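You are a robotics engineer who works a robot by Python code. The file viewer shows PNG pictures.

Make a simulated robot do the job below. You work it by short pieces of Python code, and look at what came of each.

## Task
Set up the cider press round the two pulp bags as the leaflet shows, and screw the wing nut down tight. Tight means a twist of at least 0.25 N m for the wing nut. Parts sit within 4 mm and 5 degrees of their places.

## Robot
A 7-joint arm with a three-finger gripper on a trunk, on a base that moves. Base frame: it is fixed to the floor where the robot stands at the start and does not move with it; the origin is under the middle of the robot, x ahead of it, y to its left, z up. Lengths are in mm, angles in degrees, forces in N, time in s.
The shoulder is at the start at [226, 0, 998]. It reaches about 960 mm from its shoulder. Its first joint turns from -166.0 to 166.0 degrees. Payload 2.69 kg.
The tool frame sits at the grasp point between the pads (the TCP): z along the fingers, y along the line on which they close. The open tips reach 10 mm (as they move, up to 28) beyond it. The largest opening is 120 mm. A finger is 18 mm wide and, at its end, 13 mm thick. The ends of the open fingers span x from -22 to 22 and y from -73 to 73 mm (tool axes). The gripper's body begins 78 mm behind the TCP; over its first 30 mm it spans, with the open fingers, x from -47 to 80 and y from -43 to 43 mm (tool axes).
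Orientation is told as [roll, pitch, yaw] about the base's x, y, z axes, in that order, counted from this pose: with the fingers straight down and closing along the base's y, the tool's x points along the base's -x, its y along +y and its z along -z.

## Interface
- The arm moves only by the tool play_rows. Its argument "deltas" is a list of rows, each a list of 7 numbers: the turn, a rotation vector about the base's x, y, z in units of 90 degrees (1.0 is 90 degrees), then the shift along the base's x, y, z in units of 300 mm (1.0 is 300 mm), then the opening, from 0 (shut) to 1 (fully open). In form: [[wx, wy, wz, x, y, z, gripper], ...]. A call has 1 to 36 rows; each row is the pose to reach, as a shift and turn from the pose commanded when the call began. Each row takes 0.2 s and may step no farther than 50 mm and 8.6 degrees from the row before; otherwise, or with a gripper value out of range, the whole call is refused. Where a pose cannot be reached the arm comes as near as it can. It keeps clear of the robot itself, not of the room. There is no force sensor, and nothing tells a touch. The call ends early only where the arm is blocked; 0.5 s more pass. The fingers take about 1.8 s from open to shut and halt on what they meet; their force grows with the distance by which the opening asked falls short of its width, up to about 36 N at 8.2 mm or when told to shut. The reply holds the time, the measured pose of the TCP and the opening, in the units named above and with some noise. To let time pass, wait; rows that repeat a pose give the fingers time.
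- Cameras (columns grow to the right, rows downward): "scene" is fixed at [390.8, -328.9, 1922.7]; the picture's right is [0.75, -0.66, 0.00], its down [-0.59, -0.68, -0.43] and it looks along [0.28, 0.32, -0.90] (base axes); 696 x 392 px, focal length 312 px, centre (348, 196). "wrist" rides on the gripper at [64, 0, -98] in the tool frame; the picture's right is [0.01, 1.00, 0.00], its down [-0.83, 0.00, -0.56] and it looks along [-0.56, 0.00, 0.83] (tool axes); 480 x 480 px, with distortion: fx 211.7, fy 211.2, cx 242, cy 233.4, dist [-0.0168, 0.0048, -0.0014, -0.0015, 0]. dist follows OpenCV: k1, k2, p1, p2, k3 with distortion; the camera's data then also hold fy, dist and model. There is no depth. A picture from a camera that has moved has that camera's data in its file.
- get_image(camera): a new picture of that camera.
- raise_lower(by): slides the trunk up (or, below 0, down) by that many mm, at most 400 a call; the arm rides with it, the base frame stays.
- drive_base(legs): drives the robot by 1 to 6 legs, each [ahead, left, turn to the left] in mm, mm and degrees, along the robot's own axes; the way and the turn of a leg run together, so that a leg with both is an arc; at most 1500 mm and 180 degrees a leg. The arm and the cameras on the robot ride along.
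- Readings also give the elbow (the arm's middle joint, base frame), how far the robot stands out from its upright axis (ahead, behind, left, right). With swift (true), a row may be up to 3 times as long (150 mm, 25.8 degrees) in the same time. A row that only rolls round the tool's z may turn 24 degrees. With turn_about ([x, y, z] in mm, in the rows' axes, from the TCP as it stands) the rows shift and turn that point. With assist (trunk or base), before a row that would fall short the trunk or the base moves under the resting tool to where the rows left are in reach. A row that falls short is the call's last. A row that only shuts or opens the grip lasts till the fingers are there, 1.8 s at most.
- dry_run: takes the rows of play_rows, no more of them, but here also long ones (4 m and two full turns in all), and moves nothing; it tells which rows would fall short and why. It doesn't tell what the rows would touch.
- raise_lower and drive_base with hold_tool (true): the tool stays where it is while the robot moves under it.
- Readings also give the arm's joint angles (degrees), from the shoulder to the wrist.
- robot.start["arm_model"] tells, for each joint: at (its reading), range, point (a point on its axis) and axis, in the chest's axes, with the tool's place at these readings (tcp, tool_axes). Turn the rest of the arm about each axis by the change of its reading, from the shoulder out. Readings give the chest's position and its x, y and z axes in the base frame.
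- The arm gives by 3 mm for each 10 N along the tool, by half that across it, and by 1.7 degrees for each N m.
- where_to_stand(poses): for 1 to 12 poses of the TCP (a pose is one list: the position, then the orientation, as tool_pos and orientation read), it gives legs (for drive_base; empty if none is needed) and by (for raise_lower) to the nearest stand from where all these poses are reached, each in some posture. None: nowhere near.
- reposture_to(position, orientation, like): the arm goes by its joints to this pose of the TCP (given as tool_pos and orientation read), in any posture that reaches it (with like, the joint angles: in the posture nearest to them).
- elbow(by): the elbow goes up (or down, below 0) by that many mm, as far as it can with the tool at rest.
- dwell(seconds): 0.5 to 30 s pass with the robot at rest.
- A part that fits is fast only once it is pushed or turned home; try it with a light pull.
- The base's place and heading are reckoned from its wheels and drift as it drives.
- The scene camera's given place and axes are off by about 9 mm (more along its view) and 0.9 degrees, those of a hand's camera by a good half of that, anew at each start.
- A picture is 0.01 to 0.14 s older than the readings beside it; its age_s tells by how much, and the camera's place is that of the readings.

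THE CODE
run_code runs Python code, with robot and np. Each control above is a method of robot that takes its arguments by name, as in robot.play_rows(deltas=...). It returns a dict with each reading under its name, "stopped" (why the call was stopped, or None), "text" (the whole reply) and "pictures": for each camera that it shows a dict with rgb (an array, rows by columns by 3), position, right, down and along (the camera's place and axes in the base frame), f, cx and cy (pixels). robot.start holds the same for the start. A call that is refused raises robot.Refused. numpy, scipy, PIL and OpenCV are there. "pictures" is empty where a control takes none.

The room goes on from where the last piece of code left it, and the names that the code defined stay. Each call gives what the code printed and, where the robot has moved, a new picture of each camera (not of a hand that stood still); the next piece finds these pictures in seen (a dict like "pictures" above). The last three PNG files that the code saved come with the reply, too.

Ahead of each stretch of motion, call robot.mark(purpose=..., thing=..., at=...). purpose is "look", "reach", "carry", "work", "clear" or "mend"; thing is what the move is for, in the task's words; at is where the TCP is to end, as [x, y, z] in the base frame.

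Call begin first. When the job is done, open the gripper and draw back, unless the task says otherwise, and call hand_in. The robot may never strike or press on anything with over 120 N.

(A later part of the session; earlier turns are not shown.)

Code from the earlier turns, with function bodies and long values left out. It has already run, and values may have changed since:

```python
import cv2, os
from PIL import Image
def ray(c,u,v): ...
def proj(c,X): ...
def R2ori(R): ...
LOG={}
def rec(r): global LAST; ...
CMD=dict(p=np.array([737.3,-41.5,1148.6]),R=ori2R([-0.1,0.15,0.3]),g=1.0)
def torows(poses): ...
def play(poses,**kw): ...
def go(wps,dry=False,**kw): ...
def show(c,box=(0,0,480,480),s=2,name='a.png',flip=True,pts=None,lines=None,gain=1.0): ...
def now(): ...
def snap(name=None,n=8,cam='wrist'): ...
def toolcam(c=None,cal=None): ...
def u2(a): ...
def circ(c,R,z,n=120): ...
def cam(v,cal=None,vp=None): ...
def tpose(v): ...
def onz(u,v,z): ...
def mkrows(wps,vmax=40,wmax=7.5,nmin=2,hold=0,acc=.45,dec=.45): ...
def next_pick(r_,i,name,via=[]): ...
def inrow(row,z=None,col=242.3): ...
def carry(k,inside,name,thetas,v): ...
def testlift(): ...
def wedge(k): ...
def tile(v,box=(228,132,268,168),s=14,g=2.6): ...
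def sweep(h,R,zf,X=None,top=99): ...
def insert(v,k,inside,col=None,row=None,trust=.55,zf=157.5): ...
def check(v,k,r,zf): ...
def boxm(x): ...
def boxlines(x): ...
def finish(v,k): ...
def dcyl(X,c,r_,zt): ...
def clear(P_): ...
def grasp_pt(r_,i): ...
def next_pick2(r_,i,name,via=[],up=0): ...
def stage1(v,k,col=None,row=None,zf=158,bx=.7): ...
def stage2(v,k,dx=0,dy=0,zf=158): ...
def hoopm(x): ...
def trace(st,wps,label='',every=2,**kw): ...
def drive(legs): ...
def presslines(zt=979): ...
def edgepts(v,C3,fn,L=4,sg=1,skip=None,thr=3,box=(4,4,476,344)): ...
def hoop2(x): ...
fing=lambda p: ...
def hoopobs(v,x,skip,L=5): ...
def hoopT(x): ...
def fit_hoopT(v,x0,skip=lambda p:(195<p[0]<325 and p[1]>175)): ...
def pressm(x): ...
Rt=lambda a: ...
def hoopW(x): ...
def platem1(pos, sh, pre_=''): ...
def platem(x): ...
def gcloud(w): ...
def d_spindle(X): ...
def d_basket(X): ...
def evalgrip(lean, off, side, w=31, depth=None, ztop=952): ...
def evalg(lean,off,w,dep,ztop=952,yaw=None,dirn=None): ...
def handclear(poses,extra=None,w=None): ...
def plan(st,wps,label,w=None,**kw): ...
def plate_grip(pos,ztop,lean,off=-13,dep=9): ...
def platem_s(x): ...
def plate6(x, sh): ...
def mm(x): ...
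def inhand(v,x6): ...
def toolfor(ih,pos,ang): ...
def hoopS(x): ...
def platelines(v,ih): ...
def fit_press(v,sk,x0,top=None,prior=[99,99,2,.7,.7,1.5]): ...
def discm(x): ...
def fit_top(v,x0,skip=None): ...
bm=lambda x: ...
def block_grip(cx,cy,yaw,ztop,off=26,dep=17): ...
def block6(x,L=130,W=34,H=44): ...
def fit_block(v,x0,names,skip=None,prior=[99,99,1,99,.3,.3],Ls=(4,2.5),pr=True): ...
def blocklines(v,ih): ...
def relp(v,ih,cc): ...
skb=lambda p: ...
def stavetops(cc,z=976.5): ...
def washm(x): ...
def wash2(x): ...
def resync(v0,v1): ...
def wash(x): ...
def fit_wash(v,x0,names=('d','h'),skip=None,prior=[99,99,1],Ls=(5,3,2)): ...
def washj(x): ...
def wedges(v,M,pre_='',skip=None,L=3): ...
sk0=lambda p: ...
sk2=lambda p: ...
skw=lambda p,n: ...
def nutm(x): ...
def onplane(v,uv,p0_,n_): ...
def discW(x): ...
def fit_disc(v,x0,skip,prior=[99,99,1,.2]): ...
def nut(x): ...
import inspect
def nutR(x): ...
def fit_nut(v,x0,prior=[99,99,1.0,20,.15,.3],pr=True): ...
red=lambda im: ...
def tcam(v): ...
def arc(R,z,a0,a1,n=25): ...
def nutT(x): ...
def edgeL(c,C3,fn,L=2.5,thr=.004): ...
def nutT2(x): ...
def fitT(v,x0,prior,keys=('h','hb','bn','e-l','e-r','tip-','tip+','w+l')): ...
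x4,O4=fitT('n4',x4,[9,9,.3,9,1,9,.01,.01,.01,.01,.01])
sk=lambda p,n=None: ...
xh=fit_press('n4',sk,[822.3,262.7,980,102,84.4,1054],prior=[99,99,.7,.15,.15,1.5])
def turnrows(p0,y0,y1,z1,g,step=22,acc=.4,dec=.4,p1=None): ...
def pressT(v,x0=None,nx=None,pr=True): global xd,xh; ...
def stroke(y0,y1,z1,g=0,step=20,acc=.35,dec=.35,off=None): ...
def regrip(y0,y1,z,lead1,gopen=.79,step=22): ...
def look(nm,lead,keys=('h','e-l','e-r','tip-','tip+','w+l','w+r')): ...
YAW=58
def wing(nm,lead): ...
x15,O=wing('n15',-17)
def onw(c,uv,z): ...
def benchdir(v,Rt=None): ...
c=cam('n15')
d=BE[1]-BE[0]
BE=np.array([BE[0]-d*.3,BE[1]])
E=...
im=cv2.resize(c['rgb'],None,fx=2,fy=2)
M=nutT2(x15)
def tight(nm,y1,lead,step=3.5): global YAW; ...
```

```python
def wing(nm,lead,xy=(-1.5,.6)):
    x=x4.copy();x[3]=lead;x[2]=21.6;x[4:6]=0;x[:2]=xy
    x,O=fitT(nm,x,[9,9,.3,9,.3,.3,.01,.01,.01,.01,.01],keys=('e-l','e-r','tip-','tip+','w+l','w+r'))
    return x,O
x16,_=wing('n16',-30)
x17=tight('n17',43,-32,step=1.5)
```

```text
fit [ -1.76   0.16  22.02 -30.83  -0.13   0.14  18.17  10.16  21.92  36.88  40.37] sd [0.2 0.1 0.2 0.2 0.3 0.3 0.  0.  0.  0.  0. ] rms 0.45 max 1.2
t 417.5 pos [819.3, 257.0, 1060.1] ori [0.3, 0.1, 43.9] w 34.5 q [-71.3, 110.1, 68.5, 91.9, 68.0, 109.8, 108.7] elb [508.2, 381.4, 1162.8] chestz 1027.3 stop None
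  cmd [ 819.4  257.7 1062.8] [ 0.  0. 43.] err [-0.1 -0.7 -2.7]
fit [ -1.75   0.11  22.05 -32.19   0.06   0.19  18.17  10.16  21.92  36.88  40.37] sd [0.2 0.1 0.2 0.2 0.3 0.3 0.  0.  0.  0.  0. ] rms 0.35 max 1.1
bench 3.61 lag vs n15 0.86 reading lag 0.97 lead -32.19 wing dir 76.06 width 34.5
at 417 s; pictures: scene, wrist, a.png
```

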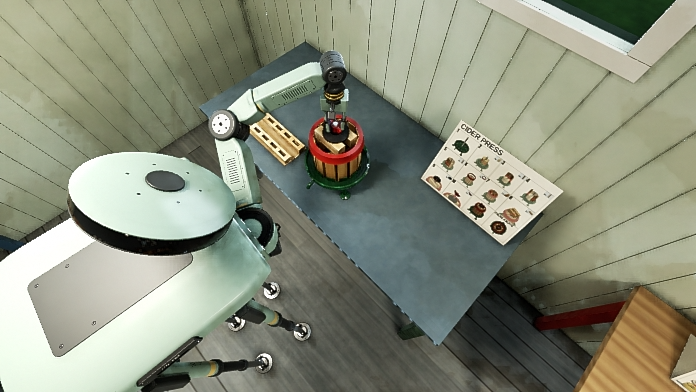

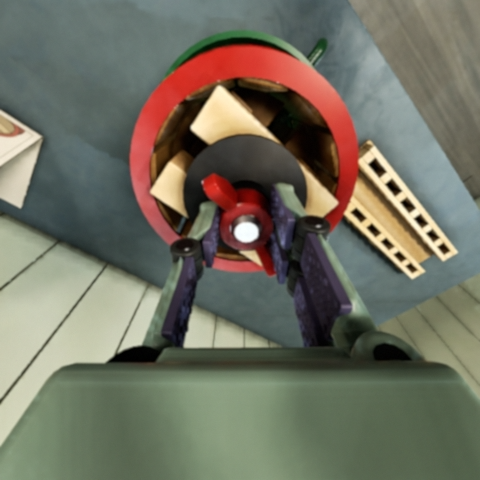

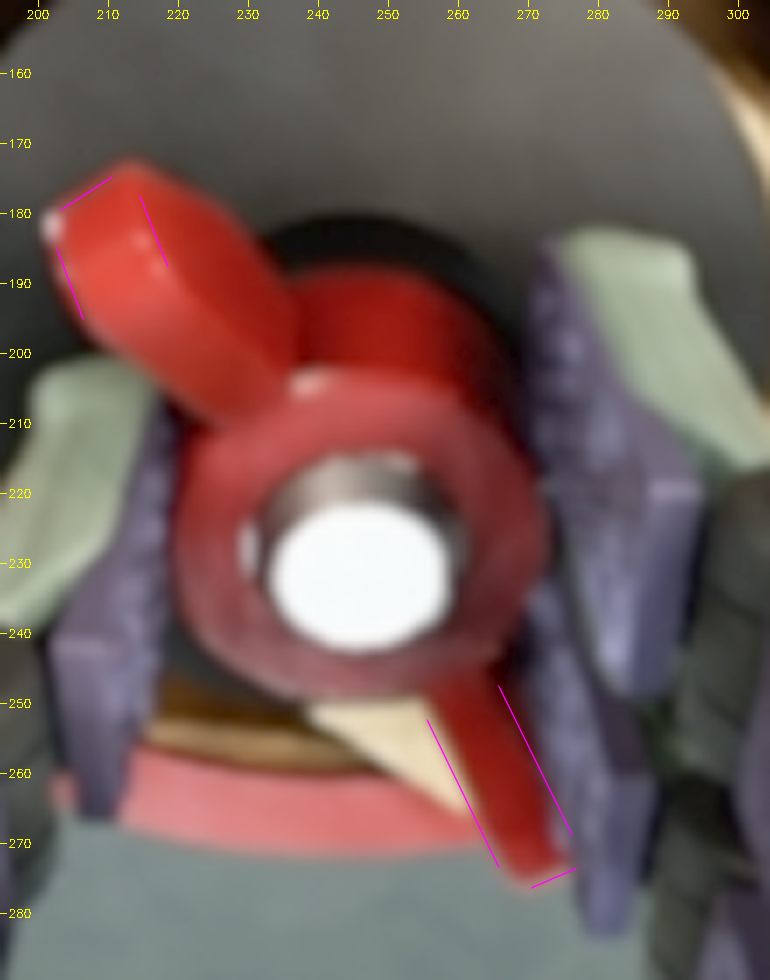

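```python
robot.mark(purpose='clear',thing='wing nut',at=[715,160,1125])
play([(CMD['p'].copy(),CMD['R'],.56)])
snap('n18');x18,O=wing('n18',-33.3,xy=(-1,.5));a,n,E=benchdir('n18')
print('bench',round(a,2),'spring-back',round(a-benchdir('n17')[0],2),'reading',round(R2ori(tpose('n17')[1])[2]-R2ori(tpose('n18')[1])[2],2),'wing dir',round(43+(4.47-a)-x18[3],2))
M=nutT2(x18)
show(tcam('n18'),(185,150,315,290),7,'a.png',flip=False,lines=[M[o[1]] for o in O],gain=1.5)
```

```text
t 418.3 pos [821.1, 257.1, 1060.2] ori [0.5, -0.4, 42.3] w 66.8 q [-71.2, 110.0, 68.3, 92.0, 68.5, 109.8, 110.2] elb [508.4, 378.4, 1163.2] chestz 1027.2 stop None
  cmd [ 819.4  257.7 1062.8] [ 0.  0. 43.] err [ 1.7 -0.6 -2.5]
fit [  0.21  -0.3   22.05 -33.51   0.03   0.57  18.17  10.16  21.92  36.88  40.37] sd [0.2 0.1 0.2 0.2 0.3 0.3 0.  0.  0.  0.  0. ] rms 0.37 max 1.1
bench 5.04 spring-back 1.43 reading 1.52 wing dir 75.94
at 418 s; pictures: scene, wrist, a.png
```

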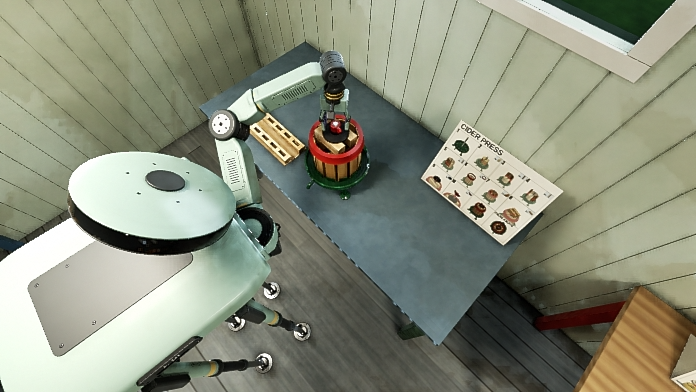

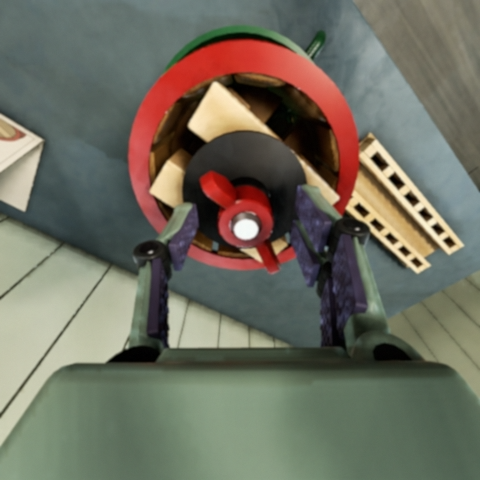

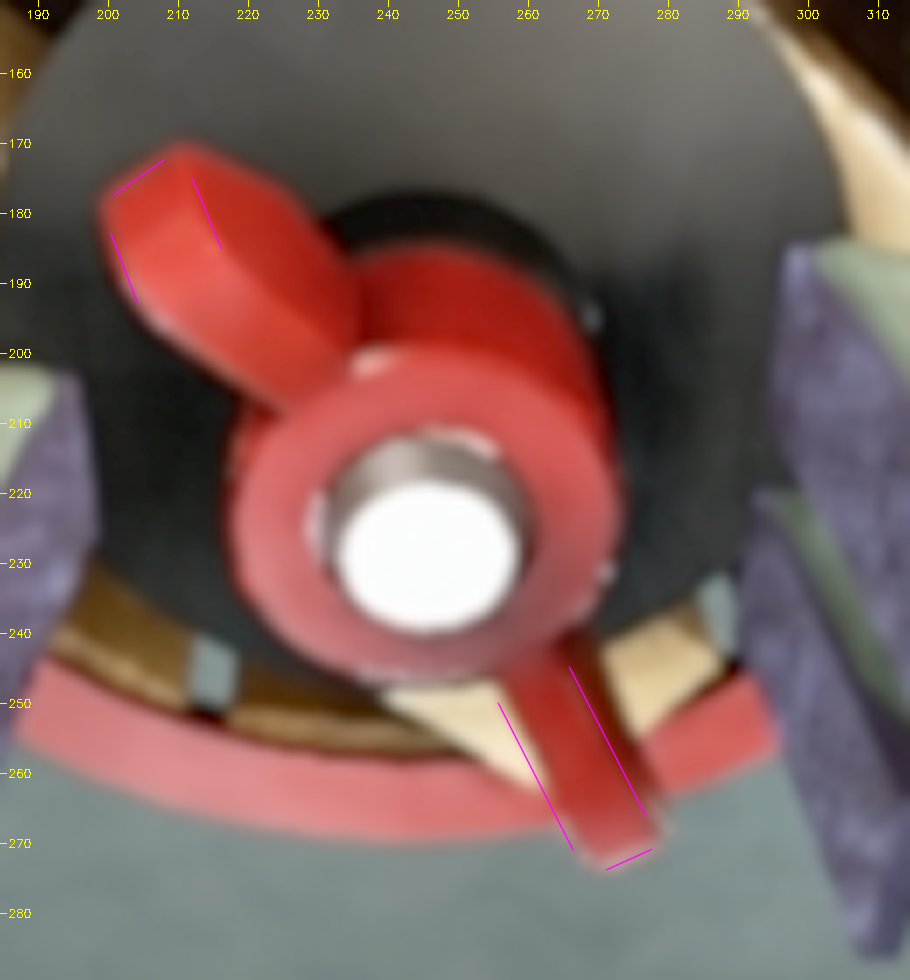

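```python
P=CMD['p'].copy()
Wb=[(P+[0,0,42],None,.6),(P+[-30,-28,58],None,.7),(P+[-115,-105,62],None,.9)]
s2=plan(now(),Wb,'draw back')
print(robot.dry_run(deltas=torows(mkrows(Wb,vmax=32)))['text'])
go(Wb,vmax=32)
snap('f1');snap('f1s',cam='scene')
show(cam('f1'),(130,130,360,355),4,'a.png',flip=False,gain=1.3)
show(cam('f1s'),(280,80,400,215),7,'b.png',flip=False,gain=1.2)
```

```text
draw back 7 rows q [-81. 119.  54. 109.  49. 109.  92.] elb [ 451.  369. 1219.] minclear 134 minelbz 1181 short 0.0 margin [83.  5. 78. 38. 99.  5. 58.]
    hand: spindle, basket, lowest z [  24.2   71.5 1047.3]
every row is in reach
t 420.9 pos [705.5, 151.4, 1122.8] ori [0.3, -0.2, 42.3] w 107.6 q [-76.3, 115.2, 52.2, 109.3, 50.9, 112.8, 88.7] elb [471.3, 375.2, 1197.5] chestz 1026.1 stop None
  cmd [ 704.4  152.7 1124.8] [ 0.  0. 43.] err [ 1.1 -1.3 -2. ]
at 421 s; pictures: scene, wrist, a.png, b.png
```

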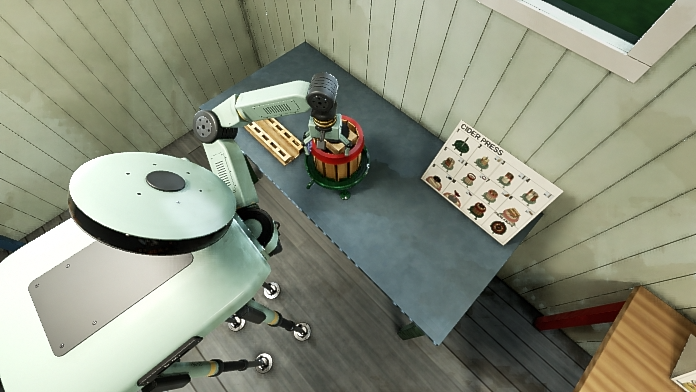

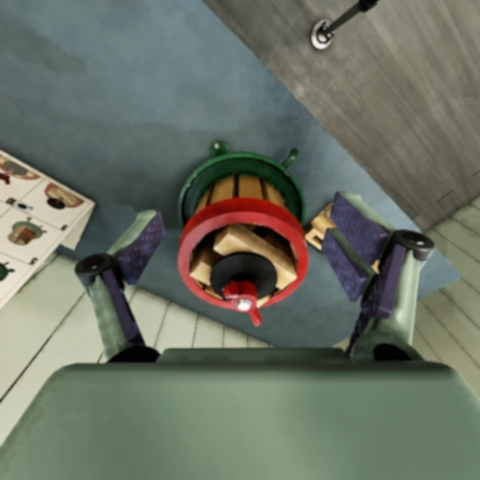

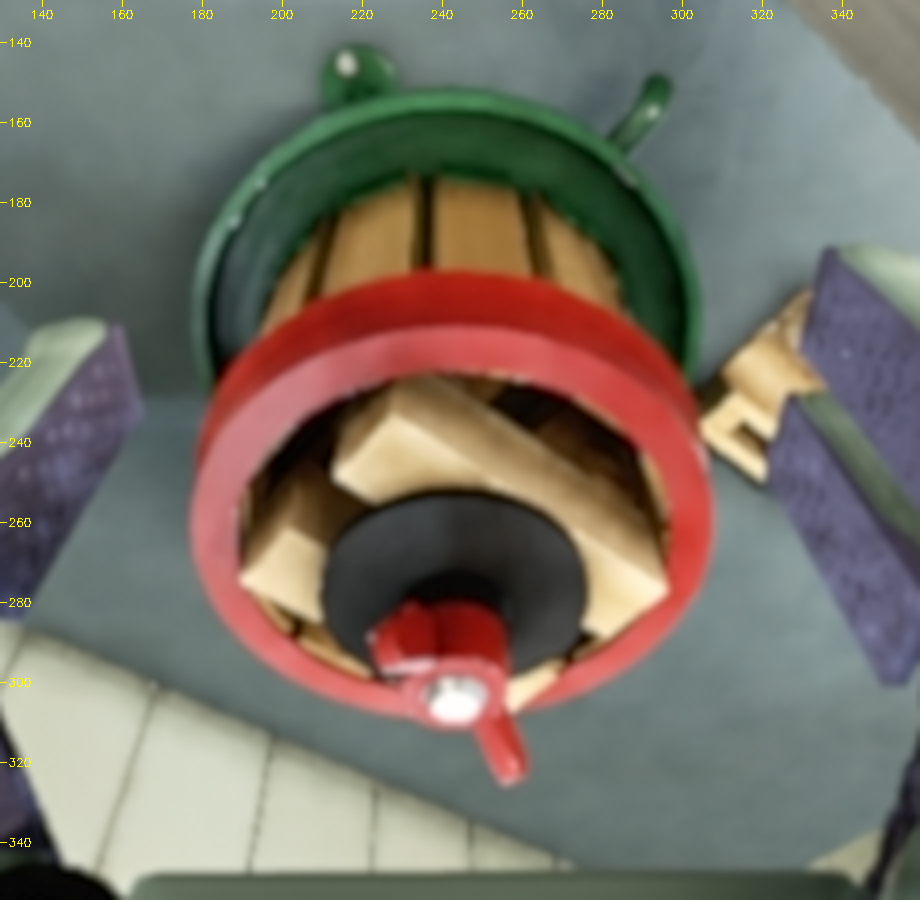

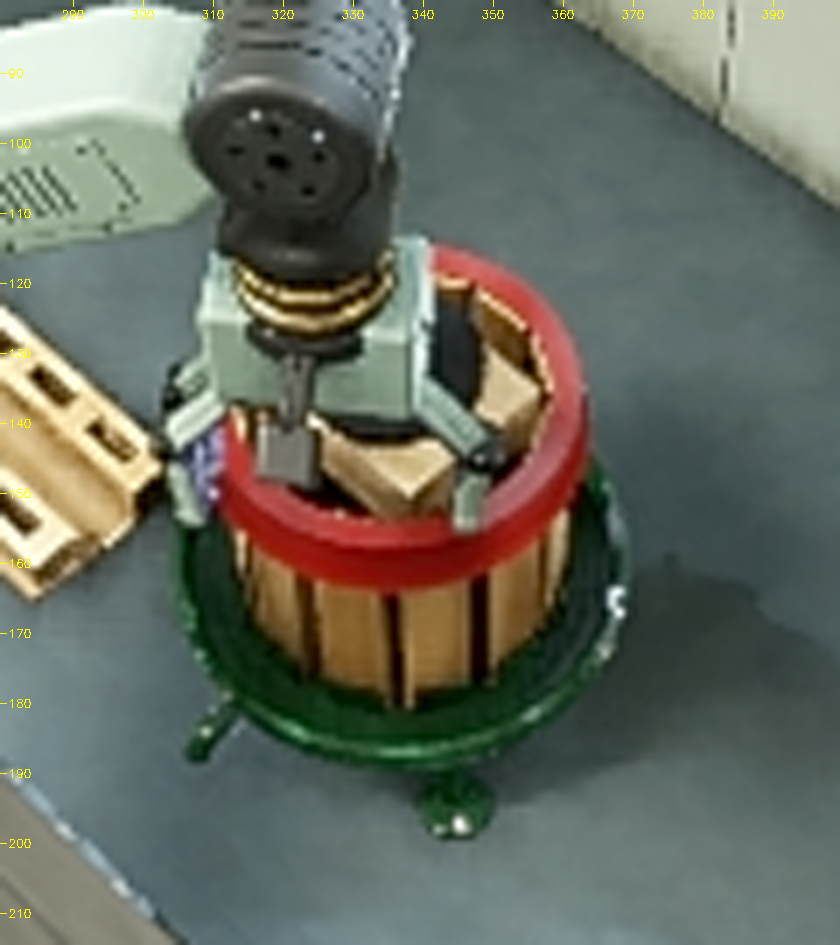

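```python
def topview(v,zrel,cen,zh,S=3.2,Rr=115):
    c=cam(v);n=int(2*Rr*S);g=(np.arange(n)+.5)/S-Rr
    X,Yy=np.meshgrid(g,g);Pw=np.c_[cen[0]-Yy.ravel(),cen[1]-X.ravel(),np.full(n*n,zh+zrel)]
    uv=proj(c,Pw).reshape(n,n,2).astype(np.float32)
    im=cv2.remap(c['rgb'],uv[...,0],uv[...,1],cv2.INTER_CUBIC)
    im=(255*(im/255.)**(1/1.3)).astype(np.uint8)
    f=lambda x,y:(int((Rr-y)*S),int((Rr-x)*S))
    a=u2(4.5);b=u2(94.5)
    for s_ in(1,-1):
        q=[s_*31*a+i*17*a+j*68*b for i,j in((1,1),(1,-1),(-1,-1),(-1,1))]
        cv2.polylines(im,[np.array([f(t[0],t[1]) for t in q])],True,(255,0,255),1,cv2.LINE_AA)
    cv2.putText(im,v,(8,24),0,.8,(255,255,0),2)
    return im
out=[]
for v in('n9','n18'):
    p,R,s=pressT(v);out.append(topview(v,20.5,s,xh[2]))
Image.fromarray(np.hstack(out)).save('a.png')
sk=lambda q,n=None:(215<q[0]<275 and q[1]>275) or (n=='o' and q[1]<240)
xf=fit_press('f1',sk,[820.5,260,979,101.8,84.5,1054],prior=[99,99,2,.05,.05,1.5])
cc=np.r_[xf[:2]-[.85,1.6],0];Mn=nut([cc[0],cc[1],xf[2]+48.0,76.0]);Mh=hoopS(xf)
show(cam('f1'),(205,245,285,330),10,'b.png',flip=False,gain=1.6,lines=[Mn['t'],Mn['b'],circ(cc+[.3,.8,0],50,xf[2]+26.5),Mh['o'],Mh['i']])
show(cam('f1'),(205,245,285,330),10,'c.png',flip=False,gain=2.0)
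```

```text
fit [ 820.73  259.11  979.75  101.77   84.54 1054.  ] sd [0.1 0.1 0.2 0.  0.  1.5] rms 0.73 max 2.2
[67, 69]
tool [ 820.1  256.6 1074.3] [ 0.38 -0.5  -9.41] tool-CMD [115.7 103.9 -50.5] spindle [819.88 257.51] hoop z 979.75 TCP above hoop 94.53
fit [ 820.37  259.93  979.01  101.77   84.54 1054.  ] sd [0.1 0.1 0.2 0.  0.  1.5] rms 0.7 max 2.2
[65, 61]
tool [ 819.8  258.3 1060.6] [ 0.43 -0.4  42.45] tool-CMD [115.4 105.6 -64.2] spindle [819.52 258.33] hoop z 979.01 TCP above hoop 81.55
fit [ 821.34  259.96  979.63  101.78   84.53 1054.  ] sd [0.2 0.2 0.3 0.1 0.1 1.5] rms 0.71 max 2.3
[60, 88]
at 421 s; pictures: a.png, b.png, c.png
```

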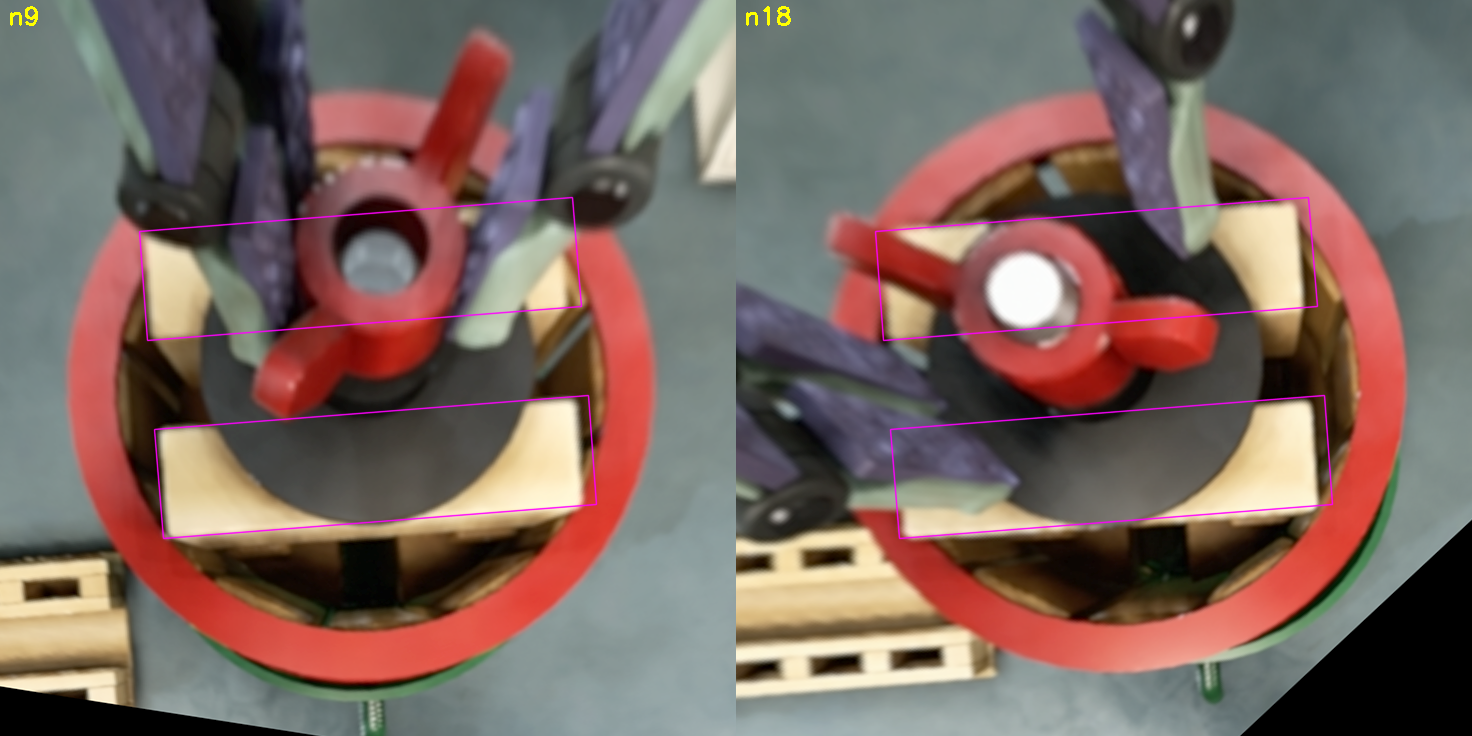

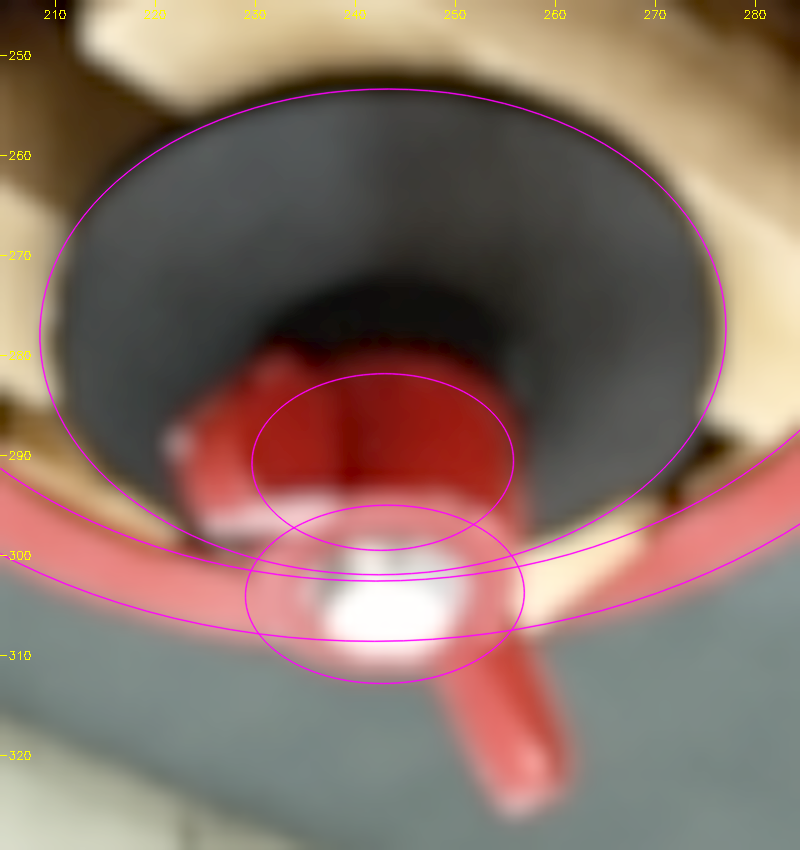

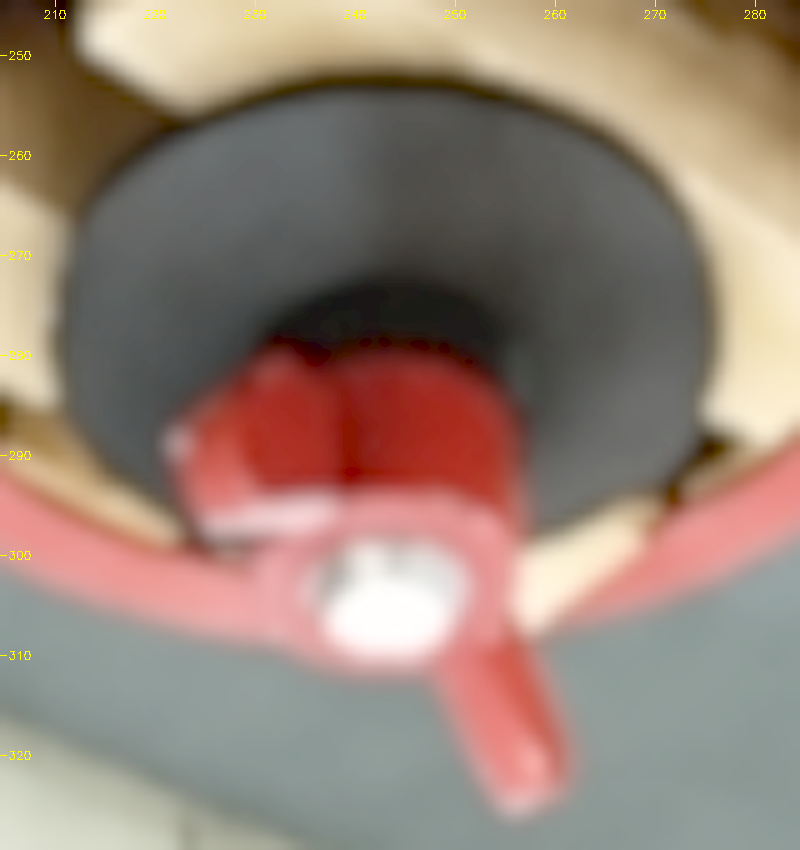

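Request:
hand_in()

```text
Handed in.
```

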